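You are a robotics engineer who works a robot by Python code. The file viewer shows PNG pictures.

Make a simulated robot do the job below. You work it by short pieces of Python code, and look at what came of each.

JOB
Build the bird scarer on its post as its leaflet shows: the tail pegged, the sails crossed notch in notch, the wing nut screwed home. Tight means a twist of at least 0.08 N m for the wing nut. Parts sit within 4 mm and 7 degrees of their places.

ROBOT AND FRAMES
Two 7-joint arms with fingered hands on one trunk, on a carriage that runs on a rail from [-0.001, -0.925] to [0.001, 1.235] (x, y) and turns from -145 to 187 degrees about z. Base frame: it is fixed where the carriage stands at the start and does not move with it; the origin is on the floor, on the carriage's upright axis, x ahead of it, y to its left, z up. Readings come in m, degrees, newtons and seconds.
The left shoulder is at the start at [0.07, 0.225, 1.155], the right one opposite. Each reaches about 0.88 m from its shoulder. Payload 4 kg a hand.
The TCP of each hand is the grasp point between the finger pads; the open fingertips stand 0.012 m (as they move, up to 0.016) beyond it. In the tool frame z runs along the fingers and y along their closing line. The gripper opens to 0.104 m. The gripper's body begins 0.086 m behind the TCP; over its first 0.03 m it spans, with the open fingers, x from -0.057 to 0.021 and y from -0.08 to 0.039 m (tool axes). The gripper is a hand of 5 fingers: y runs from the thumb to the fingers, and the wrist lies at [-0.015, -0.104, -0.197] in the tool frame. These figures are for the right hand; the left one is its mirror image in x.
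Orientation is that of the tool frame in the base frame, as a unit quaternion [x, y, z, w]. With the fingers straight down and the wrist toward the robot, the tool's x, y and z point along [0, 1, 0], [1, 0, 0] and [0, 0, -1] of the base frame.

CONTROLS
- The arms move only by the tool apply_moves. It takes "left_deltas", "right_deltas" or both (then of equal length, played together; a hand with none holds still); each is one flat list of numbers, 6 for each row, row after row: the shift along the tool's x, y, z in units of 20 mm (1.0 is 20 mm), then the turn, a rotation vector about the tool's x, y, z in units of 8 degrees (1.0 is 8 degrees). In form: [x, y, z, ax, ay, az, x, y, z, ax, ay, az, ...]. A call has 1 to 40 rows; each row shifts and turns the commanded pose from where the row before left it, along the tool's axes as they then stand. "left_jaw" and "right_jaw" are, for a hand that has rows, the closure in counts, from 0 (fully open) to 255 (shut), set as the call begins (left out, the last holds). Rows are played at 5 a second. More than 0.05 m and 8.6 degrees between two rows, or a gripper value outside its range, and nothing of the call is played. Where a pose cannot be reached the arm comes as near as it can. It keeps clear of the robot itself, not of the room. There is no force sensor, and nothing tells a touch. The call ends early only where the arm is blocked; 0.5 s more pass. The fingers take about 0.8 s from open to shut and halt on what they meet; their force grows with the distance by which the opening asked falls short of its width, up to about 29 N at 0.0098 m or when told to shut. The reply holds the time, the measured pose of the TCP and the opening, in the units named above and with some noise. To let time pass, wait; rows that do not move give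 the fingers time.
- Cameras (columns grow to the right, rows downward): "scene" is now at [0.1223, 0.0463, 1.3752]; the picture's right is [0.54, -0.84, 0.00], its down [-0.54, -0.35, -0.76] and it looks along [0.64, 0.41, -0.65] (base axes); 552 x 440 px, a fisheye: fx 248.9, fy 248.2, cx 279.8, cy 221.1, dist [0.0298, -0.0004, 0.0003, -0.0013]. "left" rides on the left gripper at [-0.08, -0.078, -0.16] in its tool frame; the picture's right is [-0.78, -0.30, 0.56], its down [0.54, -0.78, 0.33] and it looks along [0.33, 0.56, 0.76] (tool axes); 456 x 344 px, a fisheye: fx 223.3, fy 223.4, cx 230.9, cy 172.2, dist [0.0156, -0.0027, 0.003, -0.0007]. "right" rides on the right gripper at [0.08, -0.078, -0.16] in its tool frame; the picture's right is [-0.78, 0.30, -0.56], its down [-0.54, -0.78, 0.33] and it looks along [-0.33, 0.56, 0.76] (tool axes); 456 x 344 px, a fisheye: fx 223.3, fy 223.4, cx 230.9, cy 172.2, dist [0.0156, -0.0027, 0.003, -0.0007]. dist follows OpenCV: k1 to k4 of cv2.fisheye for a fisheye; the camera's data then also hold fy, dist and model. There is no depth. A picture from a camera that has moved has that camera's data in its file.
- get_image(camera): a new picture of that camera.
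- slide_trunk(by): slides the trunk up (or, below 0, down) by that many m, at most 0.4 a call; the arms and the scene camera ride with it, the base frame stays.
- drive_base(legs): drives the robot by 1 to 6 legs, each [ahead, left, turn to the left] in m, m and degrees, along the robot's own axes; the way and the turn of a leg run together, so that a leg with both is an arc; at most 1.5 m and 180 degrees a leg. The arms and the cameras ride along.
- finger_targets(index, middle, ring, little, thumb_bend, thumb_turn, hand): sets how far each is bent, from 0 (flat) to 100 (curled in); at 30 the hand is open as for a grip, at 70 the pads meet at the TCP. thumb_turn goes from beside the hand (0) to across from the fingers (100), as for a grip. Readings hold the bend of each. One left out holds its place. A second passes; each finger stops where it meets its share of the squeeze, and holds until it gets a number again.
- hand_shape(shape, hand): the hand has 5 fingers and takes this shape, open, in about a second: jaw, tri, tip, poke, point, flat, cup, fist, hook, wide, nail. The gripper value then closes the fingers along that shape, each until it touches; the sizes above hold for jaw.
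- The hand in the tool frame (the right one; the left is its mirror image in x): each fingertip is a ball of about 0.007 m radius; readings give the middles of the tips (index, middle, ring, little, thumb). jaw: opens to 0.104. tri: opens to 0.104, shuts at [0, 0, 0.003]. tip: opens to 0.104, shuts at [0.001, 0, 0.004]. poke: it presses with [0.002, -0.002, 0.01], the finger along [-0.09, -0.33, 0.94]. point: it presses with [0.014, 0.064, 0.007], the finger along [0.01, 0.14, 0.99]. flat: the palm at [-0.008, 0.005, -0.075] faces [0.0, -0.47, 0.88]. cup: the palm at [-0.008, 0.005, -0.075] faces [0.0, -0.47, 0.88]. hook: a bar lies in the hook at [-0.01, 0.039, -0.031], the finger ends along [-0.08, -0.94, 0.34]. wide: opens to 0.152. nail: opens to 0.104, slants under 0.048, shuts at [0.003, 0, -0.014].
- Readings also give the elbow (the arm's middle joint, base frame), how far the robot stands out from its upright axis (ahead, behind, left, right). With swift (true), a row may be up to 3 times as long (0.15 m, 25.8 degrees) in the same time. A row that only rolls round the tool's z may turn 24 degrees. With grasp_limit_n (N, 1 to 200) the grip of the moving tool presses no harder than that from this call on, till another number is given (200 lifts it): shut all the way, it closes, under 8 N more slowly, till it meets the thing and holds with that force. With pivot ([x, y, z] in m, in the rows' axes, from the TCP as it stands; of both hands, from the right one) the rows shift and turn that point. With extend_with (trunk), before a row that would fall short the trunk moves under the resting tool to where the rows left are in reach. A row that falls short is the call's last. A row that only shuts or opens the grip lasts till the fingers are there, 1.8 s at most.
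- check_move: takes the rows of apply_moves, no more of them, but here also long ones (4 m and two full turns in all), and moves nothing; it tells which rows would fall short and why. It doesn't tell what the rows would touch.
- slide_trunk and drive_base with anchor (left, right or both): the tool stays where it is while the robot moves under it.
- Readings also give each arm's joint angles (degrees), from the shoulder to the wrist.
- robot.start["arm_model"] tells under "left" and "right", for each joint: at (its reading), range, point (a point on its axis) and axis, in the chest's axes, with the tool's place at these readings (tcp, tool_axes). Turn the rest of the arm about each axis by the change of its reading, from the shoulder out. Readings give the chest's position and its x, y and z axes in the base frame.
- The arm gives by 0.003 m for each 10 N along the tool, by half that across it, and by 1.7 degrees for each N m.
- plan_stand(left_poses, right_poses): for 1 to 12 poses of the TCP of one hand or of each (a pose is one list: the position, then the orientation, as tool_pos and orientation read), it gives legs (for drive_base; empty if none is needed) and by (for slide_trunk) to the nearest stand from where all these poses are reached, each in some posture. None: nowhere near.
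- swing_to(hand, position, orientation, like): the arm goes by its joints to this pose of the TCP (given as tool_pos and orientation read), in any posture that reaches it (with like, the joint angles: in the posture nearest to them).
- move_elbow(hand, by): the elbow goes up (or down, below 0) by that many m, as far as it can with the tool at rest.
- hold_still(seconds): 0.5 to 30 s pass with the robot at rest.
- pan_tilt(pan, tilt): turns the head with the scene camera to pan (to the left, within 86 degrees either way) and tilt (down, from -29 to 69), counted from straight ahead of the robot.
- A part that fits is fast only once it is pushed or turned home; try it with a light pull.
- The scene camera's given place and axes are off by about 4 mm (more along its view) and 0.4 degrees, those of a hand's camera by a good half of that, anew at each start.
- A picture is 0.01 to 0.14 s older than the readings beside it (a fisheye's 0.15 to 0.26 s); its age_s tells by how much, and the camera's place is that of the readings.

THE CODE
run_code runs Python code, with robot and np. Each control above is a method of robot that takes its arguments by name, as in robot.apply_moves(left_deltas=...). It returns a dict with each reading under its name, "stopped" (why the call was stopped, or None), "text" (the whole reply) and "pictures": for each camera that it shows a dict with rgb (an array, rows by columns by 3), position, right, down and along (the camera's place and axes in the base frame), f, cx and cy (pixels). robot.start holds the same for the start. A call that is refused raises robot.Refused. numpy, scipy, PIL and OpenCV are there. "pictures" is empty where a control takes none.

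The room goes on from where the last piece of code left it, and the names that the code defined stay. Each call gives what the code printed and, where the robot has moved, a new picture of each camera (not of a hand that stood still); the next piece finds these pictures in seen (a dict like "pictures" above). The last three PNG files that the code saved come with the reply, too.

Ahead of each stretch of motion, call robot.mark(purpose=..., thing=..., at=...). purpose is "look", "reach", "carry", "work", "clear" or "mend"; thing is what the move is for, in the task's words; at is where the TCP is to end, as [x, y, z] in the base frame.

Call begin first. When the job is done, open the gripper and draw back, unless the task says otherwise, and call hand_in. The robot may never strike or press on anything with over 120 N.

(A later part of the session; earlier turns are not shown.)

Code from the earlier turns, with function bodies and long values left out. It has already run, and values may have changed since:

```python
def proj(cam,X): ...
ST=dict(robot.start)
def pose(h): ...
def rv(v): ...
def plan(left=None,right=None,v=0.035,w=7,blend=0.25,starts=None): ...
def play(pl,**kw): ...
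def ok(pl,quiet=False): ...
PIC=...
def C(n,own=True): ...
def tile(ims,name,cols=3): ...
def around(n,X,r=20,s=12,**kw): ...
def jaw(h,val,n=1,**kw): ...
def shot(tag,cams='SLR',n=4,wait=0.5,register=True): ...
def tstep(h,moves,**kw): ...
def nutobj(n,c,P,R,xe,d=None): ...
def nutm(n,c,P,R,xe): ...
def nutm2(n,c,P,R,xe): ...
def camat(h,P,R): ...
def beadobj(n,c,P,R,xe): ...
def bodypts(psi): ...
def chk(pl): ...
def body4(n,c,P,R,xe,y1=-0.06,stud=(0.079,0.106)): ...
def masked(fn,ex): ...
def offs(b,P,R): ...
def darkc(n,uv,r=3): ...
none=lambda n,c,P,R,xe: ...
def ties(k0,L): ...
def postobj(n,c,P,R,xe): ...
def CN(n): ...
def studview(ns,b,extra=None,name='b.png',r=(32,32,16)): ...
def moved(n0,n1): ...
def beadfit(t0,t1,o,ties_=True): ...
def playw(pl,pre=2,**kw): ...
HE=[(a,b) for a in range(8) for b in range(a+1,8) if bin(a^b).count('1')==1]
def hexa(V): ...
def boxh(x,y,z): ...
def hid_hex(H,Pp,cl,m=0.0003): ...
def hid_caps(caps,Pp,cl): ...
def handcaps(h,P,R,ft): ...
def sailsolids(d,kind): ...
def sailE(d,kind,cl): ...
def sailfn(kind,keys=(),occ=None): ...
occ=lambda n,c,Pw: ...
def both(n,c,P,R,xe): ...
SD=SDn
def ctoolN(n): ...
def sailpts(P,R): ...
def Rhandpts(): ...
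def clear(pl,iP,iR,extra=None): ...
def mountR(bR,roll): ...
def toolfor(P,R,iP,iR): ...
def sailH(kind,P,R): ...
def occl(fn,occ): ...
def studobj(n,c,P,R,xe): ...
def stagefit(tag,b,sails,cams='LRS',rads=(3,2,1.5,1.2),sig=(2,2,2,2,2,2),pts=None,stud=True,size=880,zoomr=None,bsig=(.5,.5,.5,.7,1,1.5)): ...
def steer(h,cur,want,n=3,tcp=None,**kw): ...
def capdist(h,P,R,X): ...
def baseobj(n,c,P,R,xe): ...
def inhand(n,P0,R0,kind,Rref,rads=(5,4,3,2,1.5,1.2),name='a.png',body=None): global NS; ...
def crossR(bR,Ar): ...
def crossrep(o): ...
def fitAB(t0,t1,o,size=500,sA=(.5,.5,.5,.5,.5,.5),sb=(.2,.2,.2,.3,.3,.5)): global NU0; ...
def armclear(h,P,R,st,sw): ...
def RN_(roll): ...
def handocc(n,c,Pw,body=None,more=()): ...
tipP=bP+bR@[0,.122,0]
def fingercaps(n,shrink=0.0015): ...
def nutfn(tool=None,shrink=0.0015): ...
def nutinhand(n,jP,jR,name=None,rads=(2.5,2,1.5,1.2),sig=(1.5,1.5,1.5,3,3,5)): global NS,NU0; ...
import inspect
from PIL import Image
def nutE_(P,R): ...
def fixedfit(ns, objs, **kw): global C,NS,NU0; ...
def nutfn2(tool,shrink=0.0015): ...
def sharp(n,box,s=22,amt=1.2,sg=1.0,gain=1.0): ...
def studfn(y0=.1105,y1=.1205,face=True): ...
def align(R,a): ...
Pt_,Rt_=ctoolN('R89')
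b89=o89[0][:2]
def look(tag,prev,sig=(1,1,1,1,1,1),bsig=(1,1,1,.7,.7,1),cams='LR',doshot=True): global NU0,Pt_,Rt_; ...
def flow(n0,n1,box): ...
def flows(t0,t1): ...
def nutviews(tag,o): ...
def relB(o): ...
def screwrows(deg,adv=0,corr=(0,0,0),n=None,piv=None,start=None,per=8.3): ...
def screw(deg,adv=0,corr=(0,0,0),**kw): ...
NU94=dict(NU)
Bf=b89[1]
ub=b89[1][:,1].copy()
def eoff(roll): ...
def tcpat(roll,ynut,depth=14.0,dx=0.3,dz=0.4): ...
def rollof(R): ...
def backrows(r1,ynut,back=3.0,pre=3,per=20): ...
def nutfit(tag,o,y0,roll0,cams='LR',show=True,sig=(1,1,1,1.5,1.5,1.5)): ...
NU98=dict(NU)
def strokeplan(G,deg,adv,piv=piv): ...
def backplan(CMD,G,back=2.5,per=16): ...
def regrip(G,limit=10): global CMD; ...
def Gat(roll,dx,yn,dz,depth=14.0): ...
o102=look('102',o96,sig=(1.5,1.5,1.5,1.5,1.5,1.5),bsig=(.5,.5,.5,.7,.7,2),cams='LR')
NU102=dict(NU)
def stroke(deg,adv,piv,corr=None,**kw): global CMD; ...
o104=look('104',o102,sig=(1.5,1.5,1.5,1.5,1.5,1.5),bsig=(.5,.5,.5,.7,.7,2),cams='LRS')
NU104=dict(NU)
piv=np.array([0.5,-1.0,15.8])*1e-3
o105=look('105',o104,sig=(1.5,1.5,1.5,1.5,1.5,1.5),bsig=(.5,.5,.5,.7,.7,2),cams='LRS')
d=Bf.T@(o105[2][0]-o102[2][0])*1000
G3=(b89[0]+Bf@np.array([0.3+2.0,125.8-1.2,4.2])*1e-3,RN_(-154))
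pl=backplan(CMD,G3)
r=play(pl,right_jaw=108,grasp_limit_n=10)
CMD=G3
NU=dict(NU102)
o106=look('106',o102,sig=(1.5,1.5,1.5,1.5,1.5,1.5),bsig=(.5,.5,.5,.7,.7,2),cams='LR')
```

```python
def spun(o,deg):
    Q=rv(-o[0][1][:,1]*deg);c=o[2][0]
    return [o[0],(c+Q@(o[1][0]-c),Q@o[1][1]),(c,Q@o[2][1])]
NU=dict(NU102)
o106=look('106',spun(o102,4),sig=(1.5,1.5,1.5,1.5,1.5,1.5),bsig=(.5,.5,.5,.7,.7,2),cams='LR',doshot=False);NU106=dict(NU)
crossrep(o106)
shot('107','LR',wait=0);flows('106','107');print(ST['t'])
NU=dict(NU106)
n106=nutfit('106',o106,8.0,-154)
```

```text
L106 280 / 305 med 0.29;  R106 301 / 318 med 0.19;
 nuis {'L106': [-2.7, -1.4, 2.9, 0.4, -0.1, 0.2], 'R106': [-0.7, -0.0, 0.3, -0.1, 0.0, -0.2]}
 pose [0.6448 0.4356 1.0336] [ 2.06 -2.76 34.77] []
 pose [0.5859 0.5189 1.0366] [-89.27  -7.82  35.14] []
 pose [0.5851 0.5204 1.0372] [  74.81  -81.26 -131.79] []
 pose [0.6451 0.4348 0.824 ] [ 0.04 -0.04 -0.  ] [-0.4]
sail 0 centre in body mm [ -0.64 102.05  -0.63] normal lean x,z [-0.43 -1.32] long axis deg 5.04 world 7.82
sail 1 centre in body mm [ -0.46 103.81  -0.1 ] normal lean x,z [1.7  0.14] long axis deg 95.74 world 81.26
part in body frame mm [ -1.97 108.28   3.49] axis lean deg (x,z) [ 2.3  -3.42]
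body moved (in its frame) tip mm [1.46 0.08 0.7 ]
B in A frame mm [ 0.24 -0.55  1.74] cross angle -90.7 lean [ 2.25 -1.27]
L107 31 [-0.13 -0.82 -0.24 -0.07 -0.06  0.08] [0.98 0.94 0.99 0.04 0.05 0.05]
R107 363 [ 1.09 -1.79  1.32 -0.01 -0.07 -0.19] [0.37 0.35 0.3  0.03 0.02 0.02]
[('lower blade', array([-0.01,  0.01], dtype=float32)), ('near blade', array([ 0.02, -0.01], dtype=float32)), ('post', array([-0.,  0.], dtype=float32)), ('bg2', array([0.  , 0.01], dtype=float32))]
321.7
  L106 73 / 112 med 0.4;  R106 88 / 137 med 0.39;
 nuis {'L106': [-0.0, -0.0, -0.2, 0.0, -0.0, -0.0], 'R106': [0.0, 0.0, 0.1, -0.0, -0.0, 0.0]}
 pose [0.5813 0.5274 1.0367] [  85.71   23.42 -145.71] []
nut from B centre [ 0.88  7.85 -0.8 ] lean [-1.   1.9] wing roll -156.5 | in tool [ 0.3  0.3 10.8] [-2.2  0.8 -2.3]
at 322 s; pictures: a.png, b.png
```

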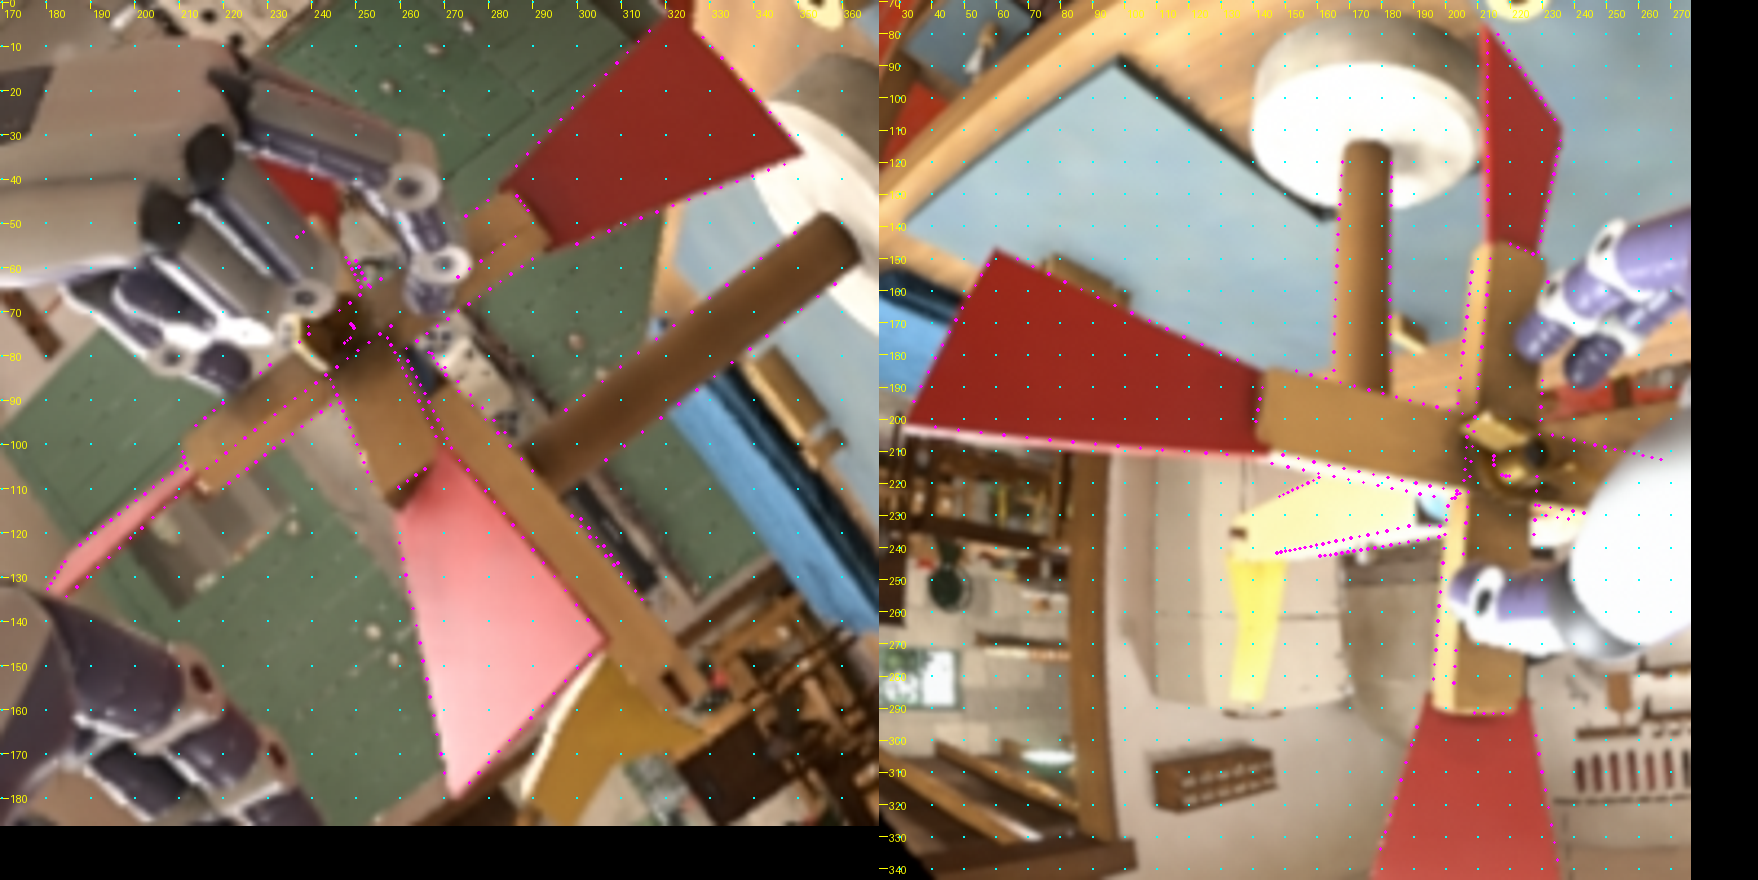

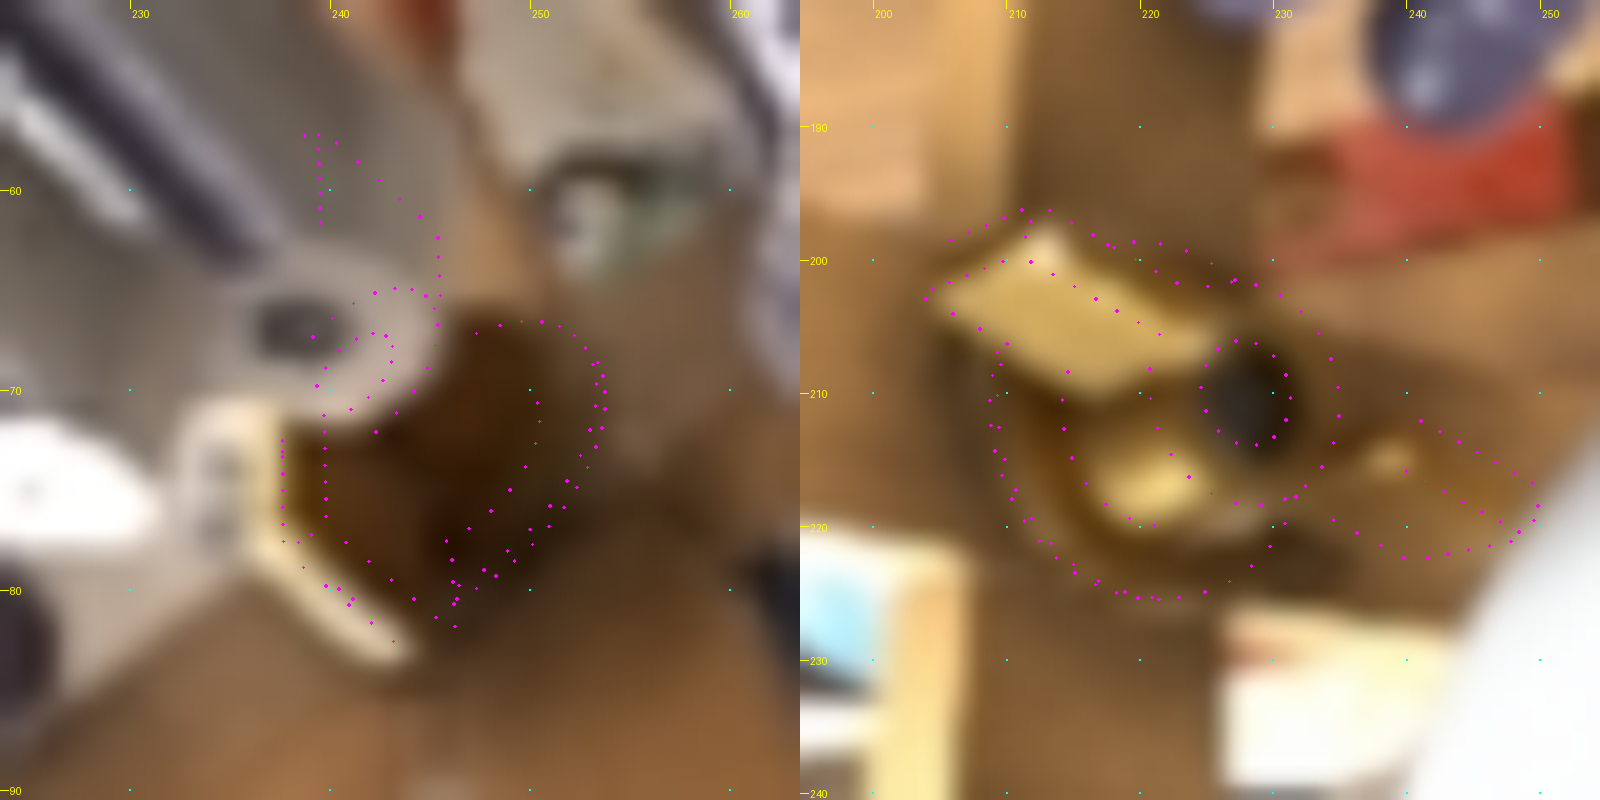

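```python
robot.mark(purpose='reach',thing='wing nut',at=(pose('right')[0]+ub*0.0025).tolist())
r=tstep('right',[((0.3,-0.2,-2.5),(0,0,0),2)],right_jaw=170,grasp_limit_n=10)
r=jaw('right',255,grasp_limit_n=10)
shot('108','LR',wait=0)
NU=dict(NU106)
o108=look('108',o106,sig=(1.5,1.5,1.5,1.5,1.5,1.5),bsig=(.5,.5,.5,.7,.7,2),cams='LR',doshot=False);NU108=dict(NU)
ap=Rt_.T@(o108[2][0]+o108[0][1]@[0,.008,.0005]-Pt_);print('axis pt in tool',ap*1000)
flows('106','108')
tile([around('L108',tipP,r=26,s=16),around('R108',tipP,r=34,s=12)],'a.png',2)
```

```text
right moved mm [-2.4  1.7 -1.2] at [0.5736 0.5369 1.0397] w 0.0391 t 322.5
right width 0.0153 [67.0, 66.0, 96.0, 97.0, 64.0, 100.0] [[8.0, 11.9, 3.5], [-8.7, 12.7, 3.0], [-25.1, -7.9, -57.1], [-35.7, -7.8, -63.9], [-0.1, -13.6, 2.4]]
L108 60 [ 0.32 -0.28  0.01 -0.07 -0.03  0.06] [0.95 0.93 0.98 0.04 0.05 0.04]
R108 415 [ 0.32 -2.2   1.67  0.03 -0.09 -0.16] [0.32 0.3  0.21 0.02 0.02 0.02]
  L108 280 / 291 med 0.3;  R108 286 / 300 med 0.19;
 nuis {'L108': [-2.6, -2.3, 2.3, 0.3, -0.0, 0.4], 'R108': [0.5, -0.8, 0.2, -0.2, 0.0, -0.1]}
 pose [0.6448 0.4357 1.0337] [ 2.07 -2.26 35.21] []
 pose [0.5857 0.5188 1.0366] [-89.48  -9.11  34.69] []
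 pose [0.5851 0.5207 1.0369] [  75.67  -80.81 -132.48] []
 pose [0.6452 0.435  0.824 ] [ 0.01 -0.01 -0.  ] [-0.3]
sail 0 centre in body mm [ -0.27 101.97  -0.74] normal lean x,z [ 0.46 -1.57] long axis deg 6.87 world 9.11
sail 1 centre in body mm [  0.37 103.89  -0.61] normal lean x,z [1.93 0.12] long axis deg 96.72 world 80.81
part in body frame mm [ -2.18 112.53   3.34] axis lean deg (x,z) [ 2.73 -3.37]
body moved (in its frame) tip mm [-0.78  0.08  0.17]
axis pt in tool [-0.0738 -0.5439 14.8379]
[('lower blade', array([0.01, 0.39], dtype=float32)), ('near blade', array([-0.63,  0.21], dtype=float32)), ('post', array([0.09, 0.01], dtype=float32)), ('bg2', array([0.03, 0.04], dtype=float32))]
at 325 s; pictures: scene, right, a.png
```

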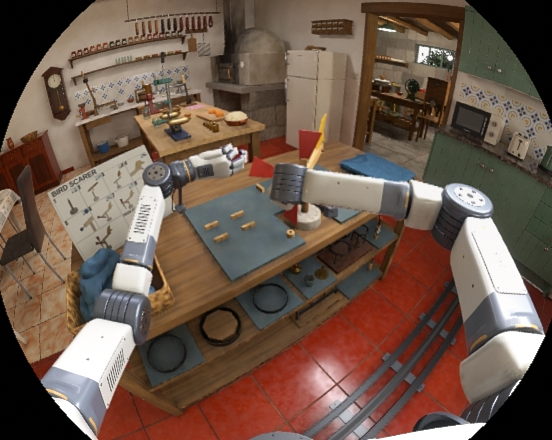

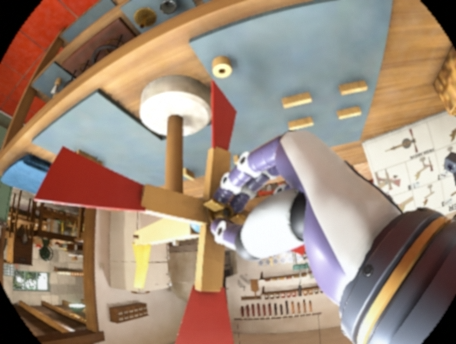

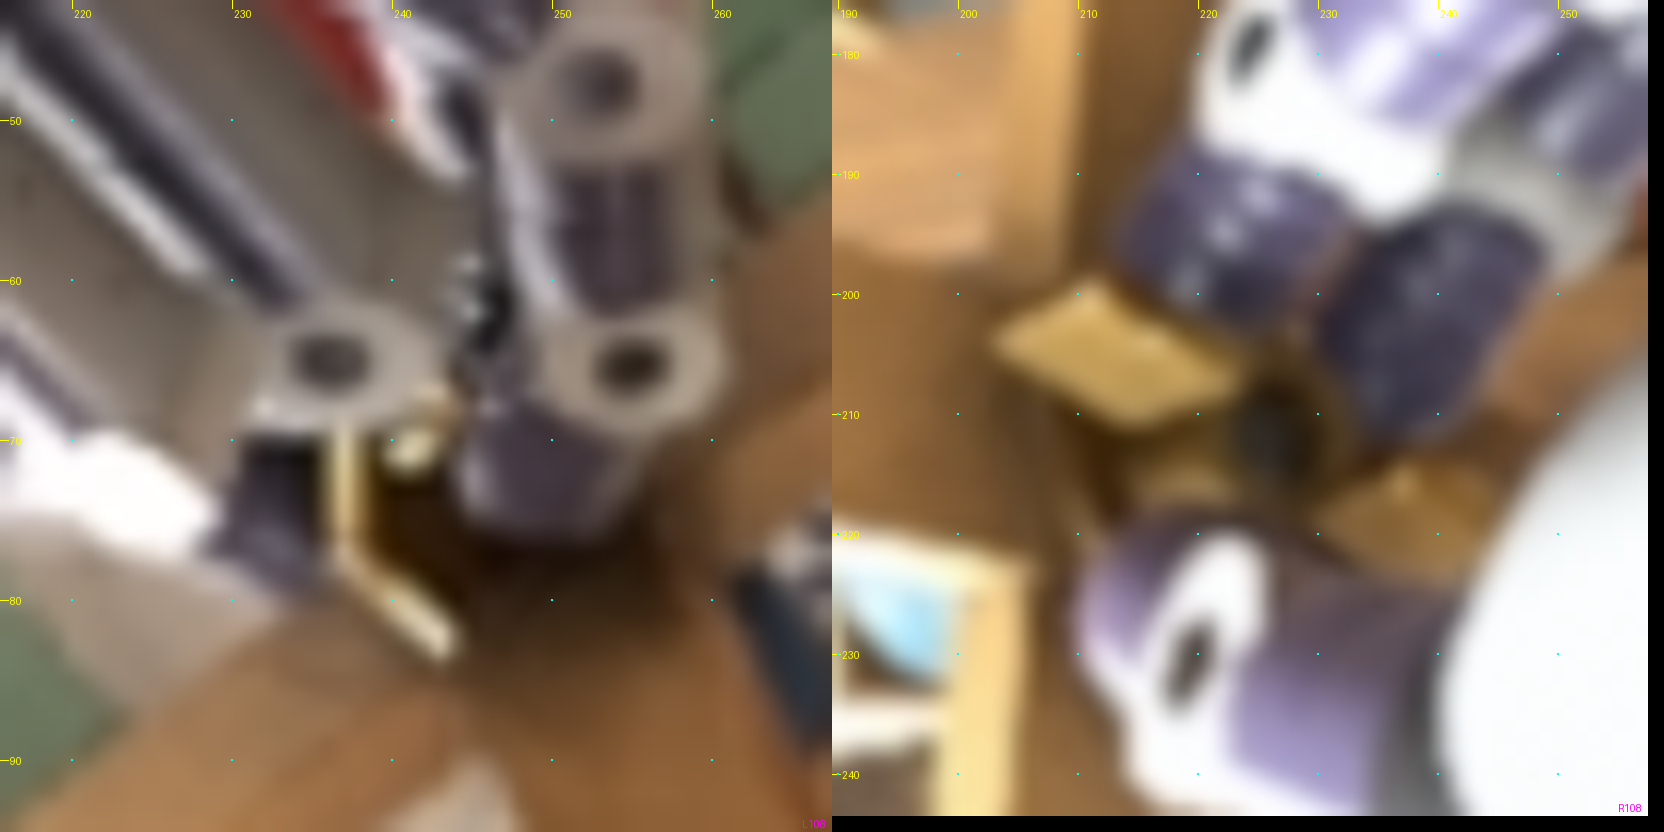

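```python
b=o108[0];hub,bl,m=sailsolids(SD,1)
print(SD)
for H in bl:
    V=(H[0]@o108[1][1].T+o108[1][0]-b89[0])@Bf*1000;print(np.round(V,1).tolist())
PL,RL=pose('left');print('left tcp',Bf.T@(PL-b89[0])*1000);print(np.round(Bf.T@RL,2))
print('tips',np.round((PL+np.array(ST['left_fingertips'])@RL.T-b89[0])@Bf*1000,1))
print('cam',Bf.T@(C('L108')['position']-b89[0])*1000, ST['left_joint angles'])
Image.fromarray(np.clip(PIC['L108']['rgb'],0,255).astype(np.uint8)).resize((1368,1032),Image.LANCZOS).save('a.png')
```

```text
{'L': 70.18, 'w': 11.19, 't': 5.55, 'nw': 11.46, 'ro': 4.08, 'x0': 66.05, 'h0': 13.94, 'x1': 150.04, 'h1': 31.76, 'pit': 28.46, 'tb': 0.75}
[[64.3, 94.4, 20.9], [64.3, 95.7, 21.6], [67.8, 107.1, -3.6], [67.8, 108.4, -3.0], [145.3, 85.1, 47.9], [145.2, 86.5, 48.6], [153.3, 114.1, -8.1], [153.2, 115.4, -7.4]]
[[-63.4, 95.6, -20.4], [-63.3, 96.9, -21.1], [-66.4, 109.5, 3.6], [-66.3, 110.8, 2.9], [-144.6, 87.9, -47.0], [-144.5, 89.2, -47.7], [-151.6, 119.4, 7.7], [-151.5, 120.7, 7.0]]
left tcp [184.5778 142.9969  70.2452]
[[ 0.01 -1.   -0.02]
 [ 0.1   0.02 -1.  ]
 [ 1.    0.01  0.1 ]]
tips [[161.3 139.2  62.8]
 [162.2 139.9  79.4]
 [193.3 200.7  90.1]
 [193.9 208.2 100.5]
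 [207.5 139.6  70.4]]
cam [263.899  292.0559 -26.2472] [59.2, 4.6, -13.0, 57.5, 91.2, -57.6, -154.7]
at 325 s; pictures: a.png
```

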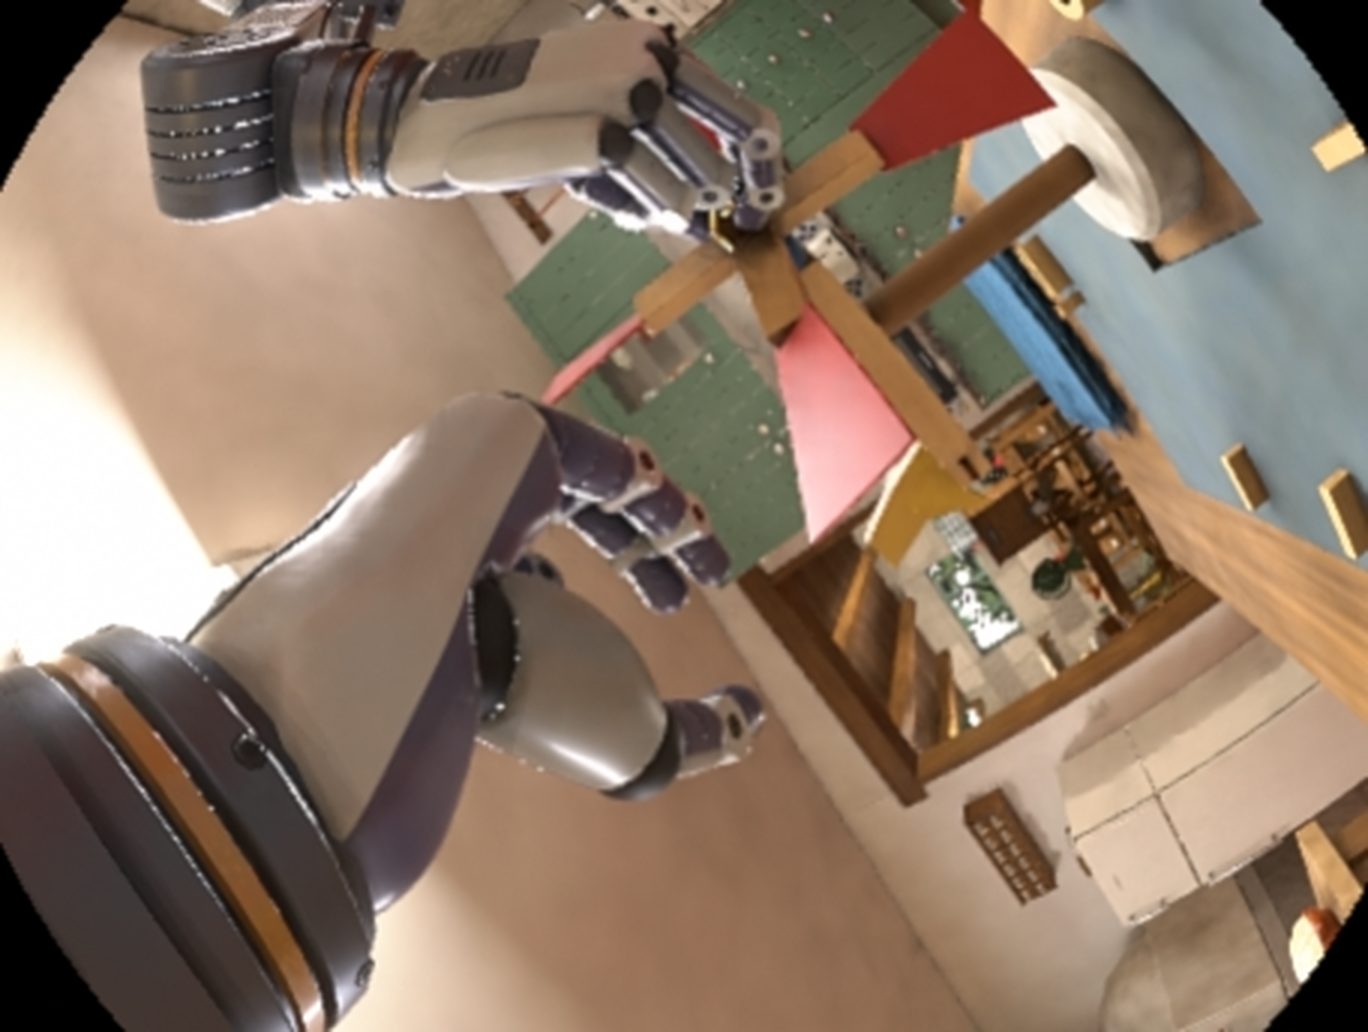

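```python
NU=dict(NU108);PLt,RLt=ctoolN('L108');print('read-true',Bf.T@(PL-PLt)*1000)
ftL=np.array(ST['left_fingertips']);tipw=PLt+RLt@ftL[0];tb=Bf.T@(tipw-b89[0])*1000;print(tb)
def bladepts(o):
    V=bl[0][0];X=np.concatenate([V[a]+np.linspace(0,1,60)[:,None]*(V[c]-V[a]) for a,c in HE]);return X@o[1][1].T+o[1][0]
def idxclear(tip_b,o,r=0.0078):
    t=b89[0]+Bf@np.array(tip_b)*1e-3;d=t+RLt@[0,0.008,-0.0155];X=bladepts(o)
    s=np.clip((X-t)@(d-t)/((d-t)@(d-t)),0,1);return (np.linalg.norm(X-t-s[:,None]*(d-t),axis=1).min()-r)*1000
oT=spun(o108,-7.5)
for z in range(60,28,-2): print(z,round(idxclear((134,81,z),o108),1),round(idxclear((134,81,z),oT),1),end=' | ')
X=np.r_[sailpts(*o108[1][:2]),sailpts(*o108[2][:2])];XT=np.r_[sailpts(*oT[1][:2]),sailpts(*oT[2][:2])]
def Lp(t): return PL+Bf@(np.array(t,float)-tb)*1e-3
plL=plan(left=[(Lp((136,84,61)),RL),(Lp((134,81,52)),RL)],v=0.015,blend=0.3);print();print(ok(plL),[capdist('left',p+PLt-PL,r_,X) for p,r_ in zip(*plL['left'])])
cc=camat('left',Lp((134,81,35)),RL) if 'camat' in globals() else None;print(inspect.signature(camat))
print(proj(cc,o108[2][0]+ub*0.015))
```

```text
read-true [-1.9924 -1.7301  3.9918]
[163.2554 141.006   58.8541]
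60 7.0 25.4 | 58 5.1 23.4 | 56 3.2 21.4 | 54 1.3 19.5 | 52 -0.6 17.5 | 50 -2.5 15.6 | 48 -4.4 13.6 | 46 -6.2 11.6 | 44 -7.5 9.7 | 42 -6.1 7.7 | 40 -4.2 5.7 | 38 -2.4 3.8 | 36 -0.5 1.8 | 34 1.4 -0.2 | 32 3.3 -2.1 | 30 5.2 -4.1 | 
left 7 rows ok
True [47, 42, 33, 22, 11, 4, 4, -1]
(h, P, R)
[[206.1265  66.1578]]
at 325 s; pictures: scene
```

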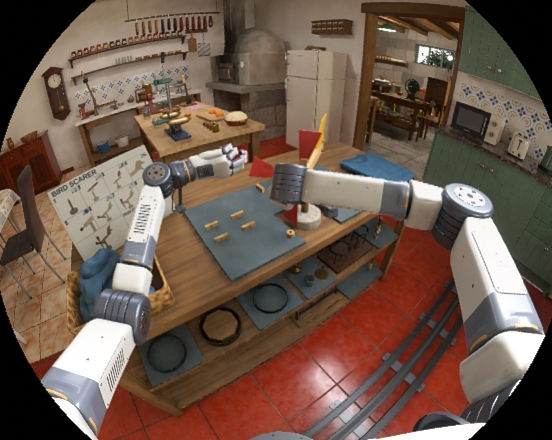

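```python
wp=[(Lp((137,86,64)),RL),(Lp((134,81,55)),RL)]
p1=plan(left=wp,v=0.015,blend=0.3)['left']
Ps=list(p1[0])+[Lp((134,81,z)) for z in (51.5,48,44.5,41,38,36,35)];Rs=[RL]*len(Ps)
plL={'left':(np.array(Ps),np.array(Rs))};assert ok(plL,True)
print([capdist('left',p+PLt-PL,r_,X) for p,r_ in zip(*p1)])
robot.mark(purpose='work',thing='sails',at=Ps[-1].tolist())
r=play(plL);print(r['stopped'])
NU=dict(NU108)
o109=look('109',oT,sig=(1.5,1.5,1.5,2,2,2),bsig=(.5,.5,.5,.7,.7,2),cams='LR');NU109=dict(NU);crossrep(o109)
Image.open('a.png').save('c.png')
tile([around('L109',tipP,r=30,s=14),around('R109',tipP,r=34,s=12)],'a.png',2)
```

```text
[47, 42, 34, 23, 12, 6, 6, 2]
left at [0.7226 0.5915 1.0852] err mm [ 0.1 -0.1 -1. ] deg [-0.1 -0.1 -0.1] w 0.0301 q [  69.   -2.  -16.   32.  100.  -54. -172.]
None
L109 21 [-0.24  0.02 -0.08 -0.04 -0.03  0.05] [0.98 0.97 1.   0.04 0.06 0.05]
R109 229 [ 0.52 -2.33  0.93 -0.01 -0.04 -0.14] [0.42 0.35 0.3  0.03 0.02 0.02]
  L109 241 / 265 med 0.27;  R109 269 / 293 med 0.23;
 nuis {'L109': [-0.1, -2.4, 3.9, 0.3, 0.1, 0.1], 'R109': [1.3, -2.2, -0.8, -0.2, -0.0, -0.1]}
 pose [0.645  0.4356 1.0339] [ 1.74 -1.78 34.51] []
 pose [0.5848 0.5188 1.0363] [-88.65  -3.27  35.03] []
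 pose [0.585  0.5208 1.0366] [  65.57  -85.2  -122.39] []
 pose [0.6454 0.4352 0.824 ] [-0.01  0.01 -0.  ] [-0.3]
sail 0 centre in body mm [ -2.39 102.7   -0.66] normal lean x,z [-0.55 -0.38] long axis deg 1.47 world 3.27
sail 1 centre in body mm [ -1.08 104.2   -0.39] normal lean x,z [1.31 0.2 ] long axis deg 92.64 world 85.2
part in body frame mm [ -3.53 114.24   4.26] axis lean deg (x,z) [ 2.09 -2.88]
body moved (in its frame) tip mm [ 1.62 -0.18 -0.61]
B in A frame mm [ 1.33 -0.25  1.49] cross angle -91.17 lean [ 1.88 -0.53]
at 329 s; pictures: scene, left, c.png, a.png
```

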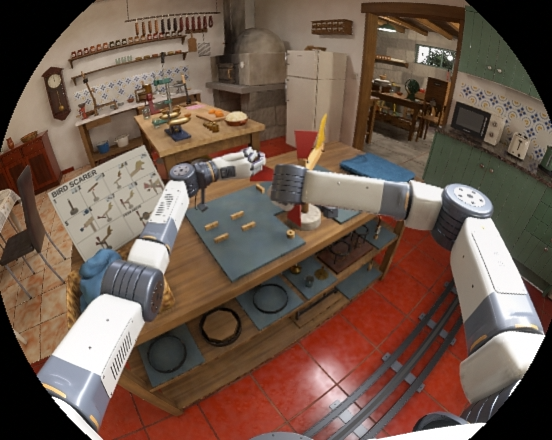

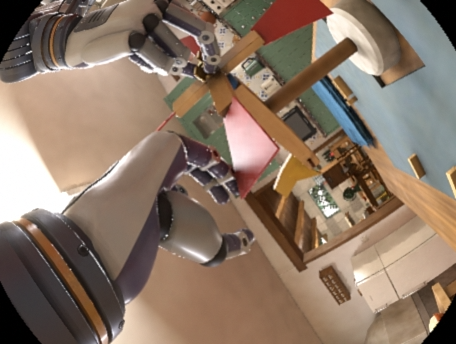

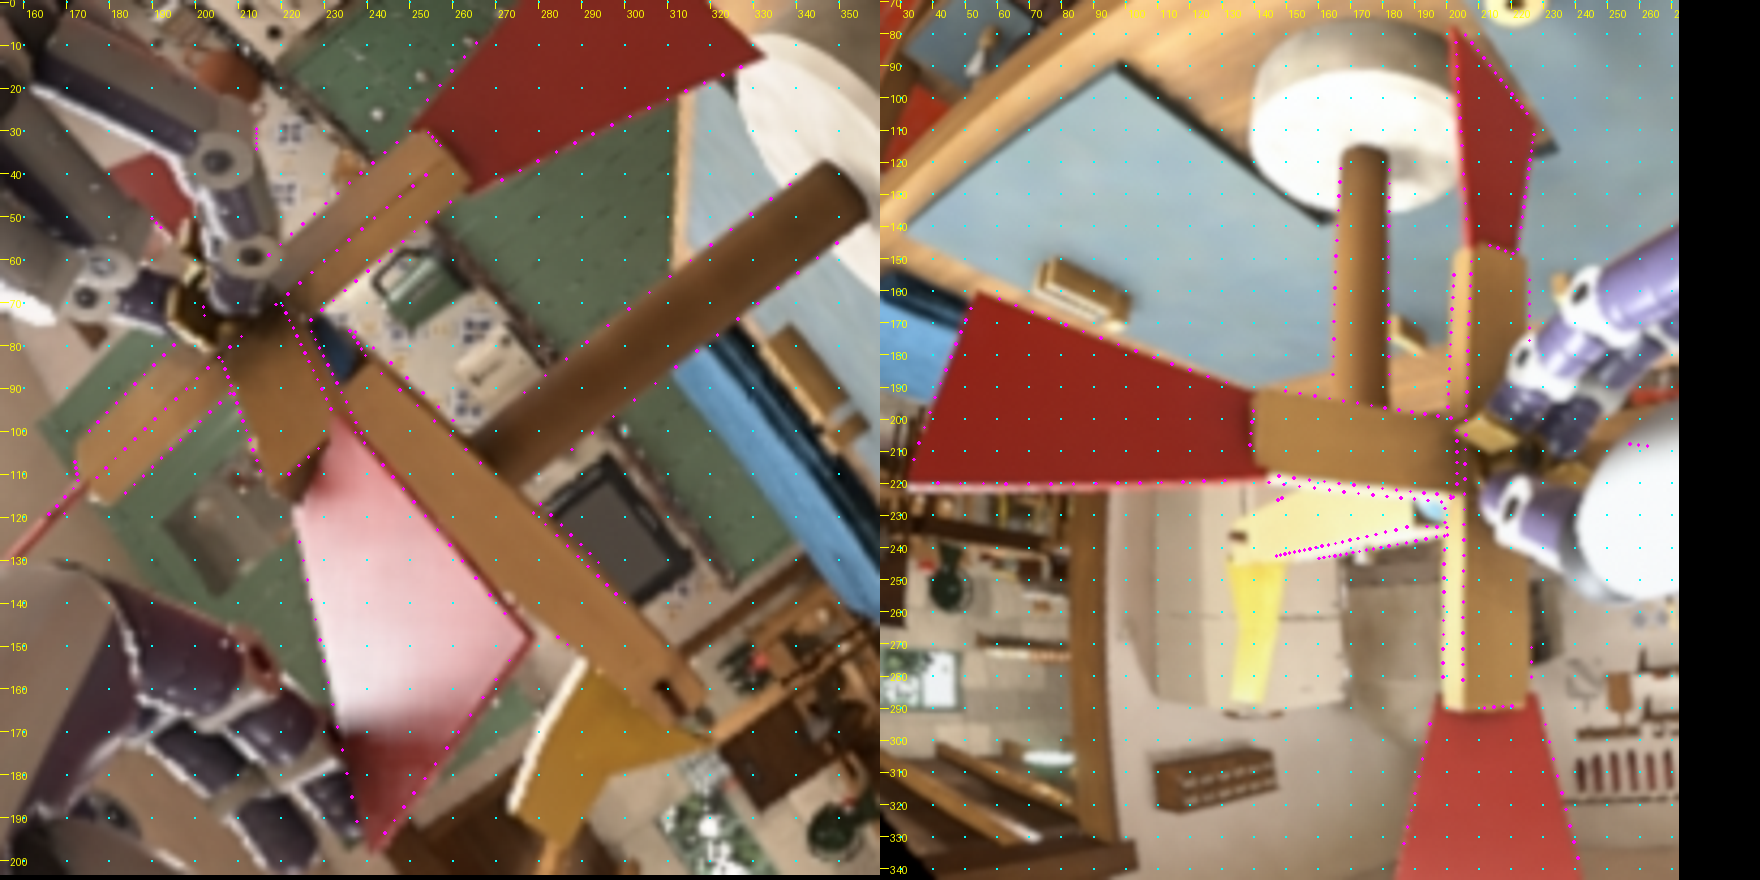

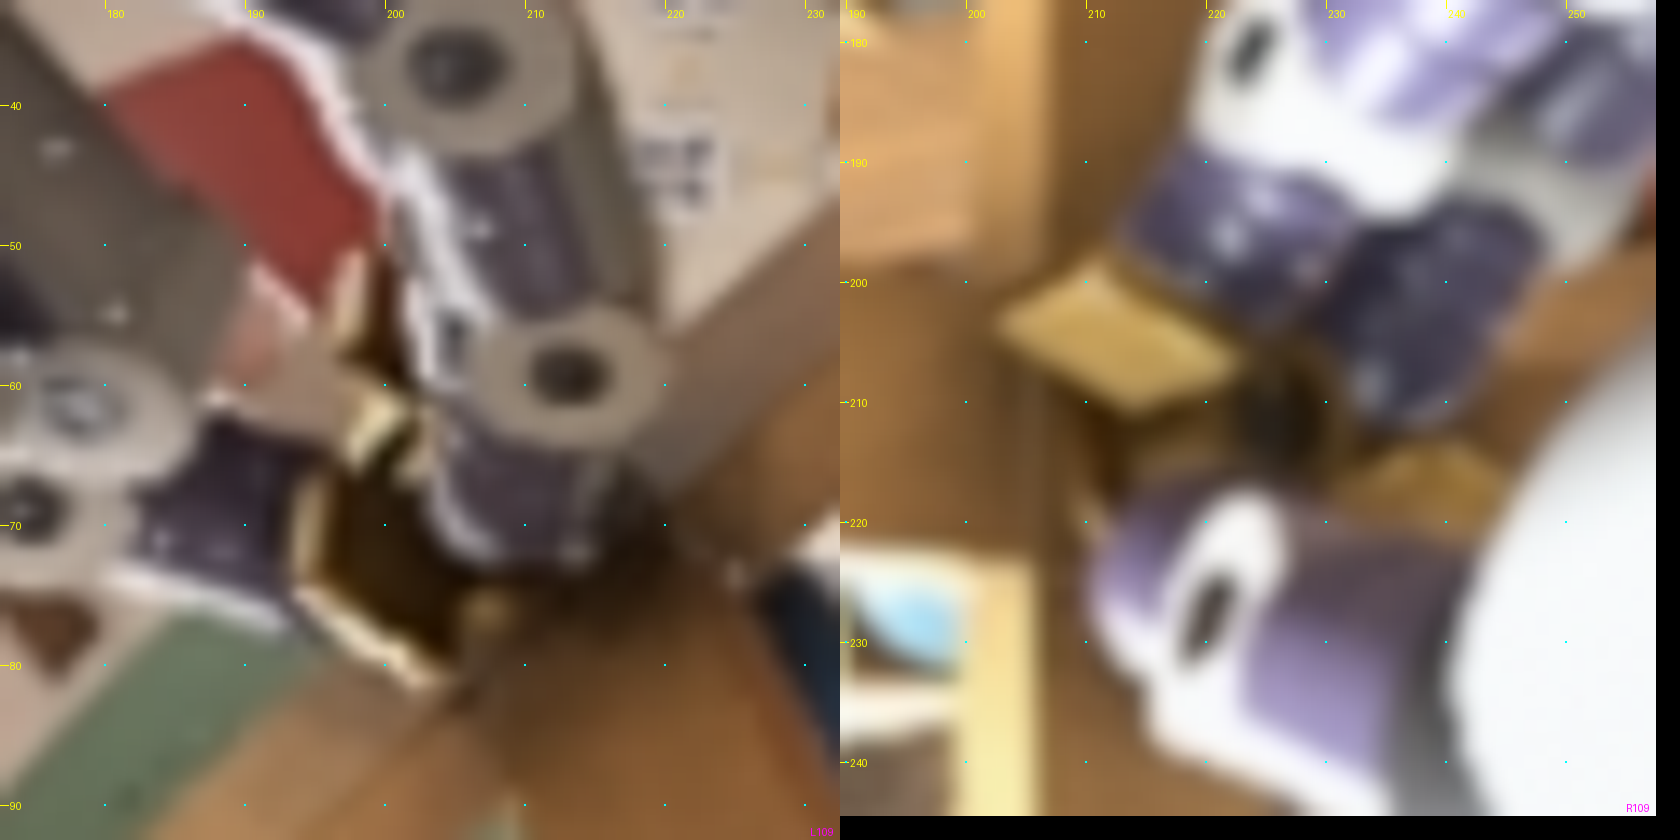

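```python
CMD=pose('right');piv=np.array([0.0,-0.6,14.8])*1e-3
r=stroke(96,0.7,piv,corr=(-0.6,0,-0.5))
NU=dict(NU109);NU['R109']=NU104['R104'];NU['S104']=NU104['S104']
o110=look('110',o109,sig=(1.5,1.5,1.5,1.5,1.5,1.5),bsig=(.5,.5,.5,.7,.7,2),cams='LRS');NU110=dict(NU);crossrep(o110)
def flows2(t0,t1):
    print([(nm,flow('L'+t0,'L'+t1,box)) for nm,box in (('lower blade',(255,0,320,40)),('far blade',(225,115,280,185)),('post',(285,60,335,100)),('bg2',(330,100,400,170)))])
flows2('109','110');Image.open('a.png').save('c.png')
tile([around('L110',tipP,r=30,s=14),around('R110',tipP,r=34,s=12,gain=1.6)],'a.png',2)
```

```text
right at [0.5727 0.5374 1.04  ] err mm [-1.6 -0.4 -0.6] deg [ 0.1 -0.   0.1] w 0.0119 q [ 46.  31. -56.  96. -50. -44.  30.]
None 331.4 [[8.6, 8.6, 2.4], [-9.1, 13.2, 4.5], [-0.8, -12.3, 2.4]]
L110 39 [-0.06 -0.45 -0.43 -0.    0.   -0.01] [0.98 0.76 0.97 0.04 0.05 0.04]
R110 104 [-0.25 -0.69  0.14  0.03 -0.   -0.05] [0.94 0.43 0.93 0.03 0.03 0.05]
S110 1043 [-1.4   0.81  0.03  0.1   0.02 -0.08] [0.46 0.19 0.34 0.01 0.02 0.01]
  L110 276 / 302 med 0.29;  R110 246 / 262 med 0.31;  S110 220 / 230 med 0.18;
 nuis {'L110': [-1.0, -3.2, 4.4, 0.4, 0.1, 0.1], 'R110': [1.3, -3.7, 1.2, -0.1, 0.0, -0.0], 'S110': [0.5, 0.0, -0.2, -0.0, -0.0, 0.0]}
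 pose [0.6448 0.4353 1.0339] [ 1.87 -1.64 35.  ] []
 pose [0.5845 0.5195 1.0371] [-88.38  -2.68  34.91] []
 pose [0.5847 0.52   1.0367] [  59.79  -85.42 -115.85] []
 pose [0.6461 0.4354 0.824 ] [-0.02  0.02 -0.  ] [-0.3]
sail 0 centre in body mm [ -1.03 103.65  -0.12] normal lean x,z [ 0.06 -0.26] long axis deg 1.04 world 2.68
sail 1 centre in body mm [ -0.62 103.93  -0.57] normal lean x,z [1.04 0.4 ] long axis deg 92.35 world 85.42
part in body frame mm [ -2.44 112.73  -2.83] axis lean deg (x,z) [1.93 3.64]
body moved (in its frame) tip mm [-1.29 -0.15  0.36]
B in A frame mm [0.4  0.46 0.28] cross angle -91.32 lean [ 1.   -0.64]
[('lower blade', array([ 0.19, -1.23], dtype=float32)), ('far blade', array([-0.17, -0.6 ], dtype=float32)), ('post', array([0.46, 0.35], dtype=float32)), ('bg2', array([ 0.08, -0.06], dtype=float32))]
at 332 s; pictures: scene, right, c.png, a.png
```

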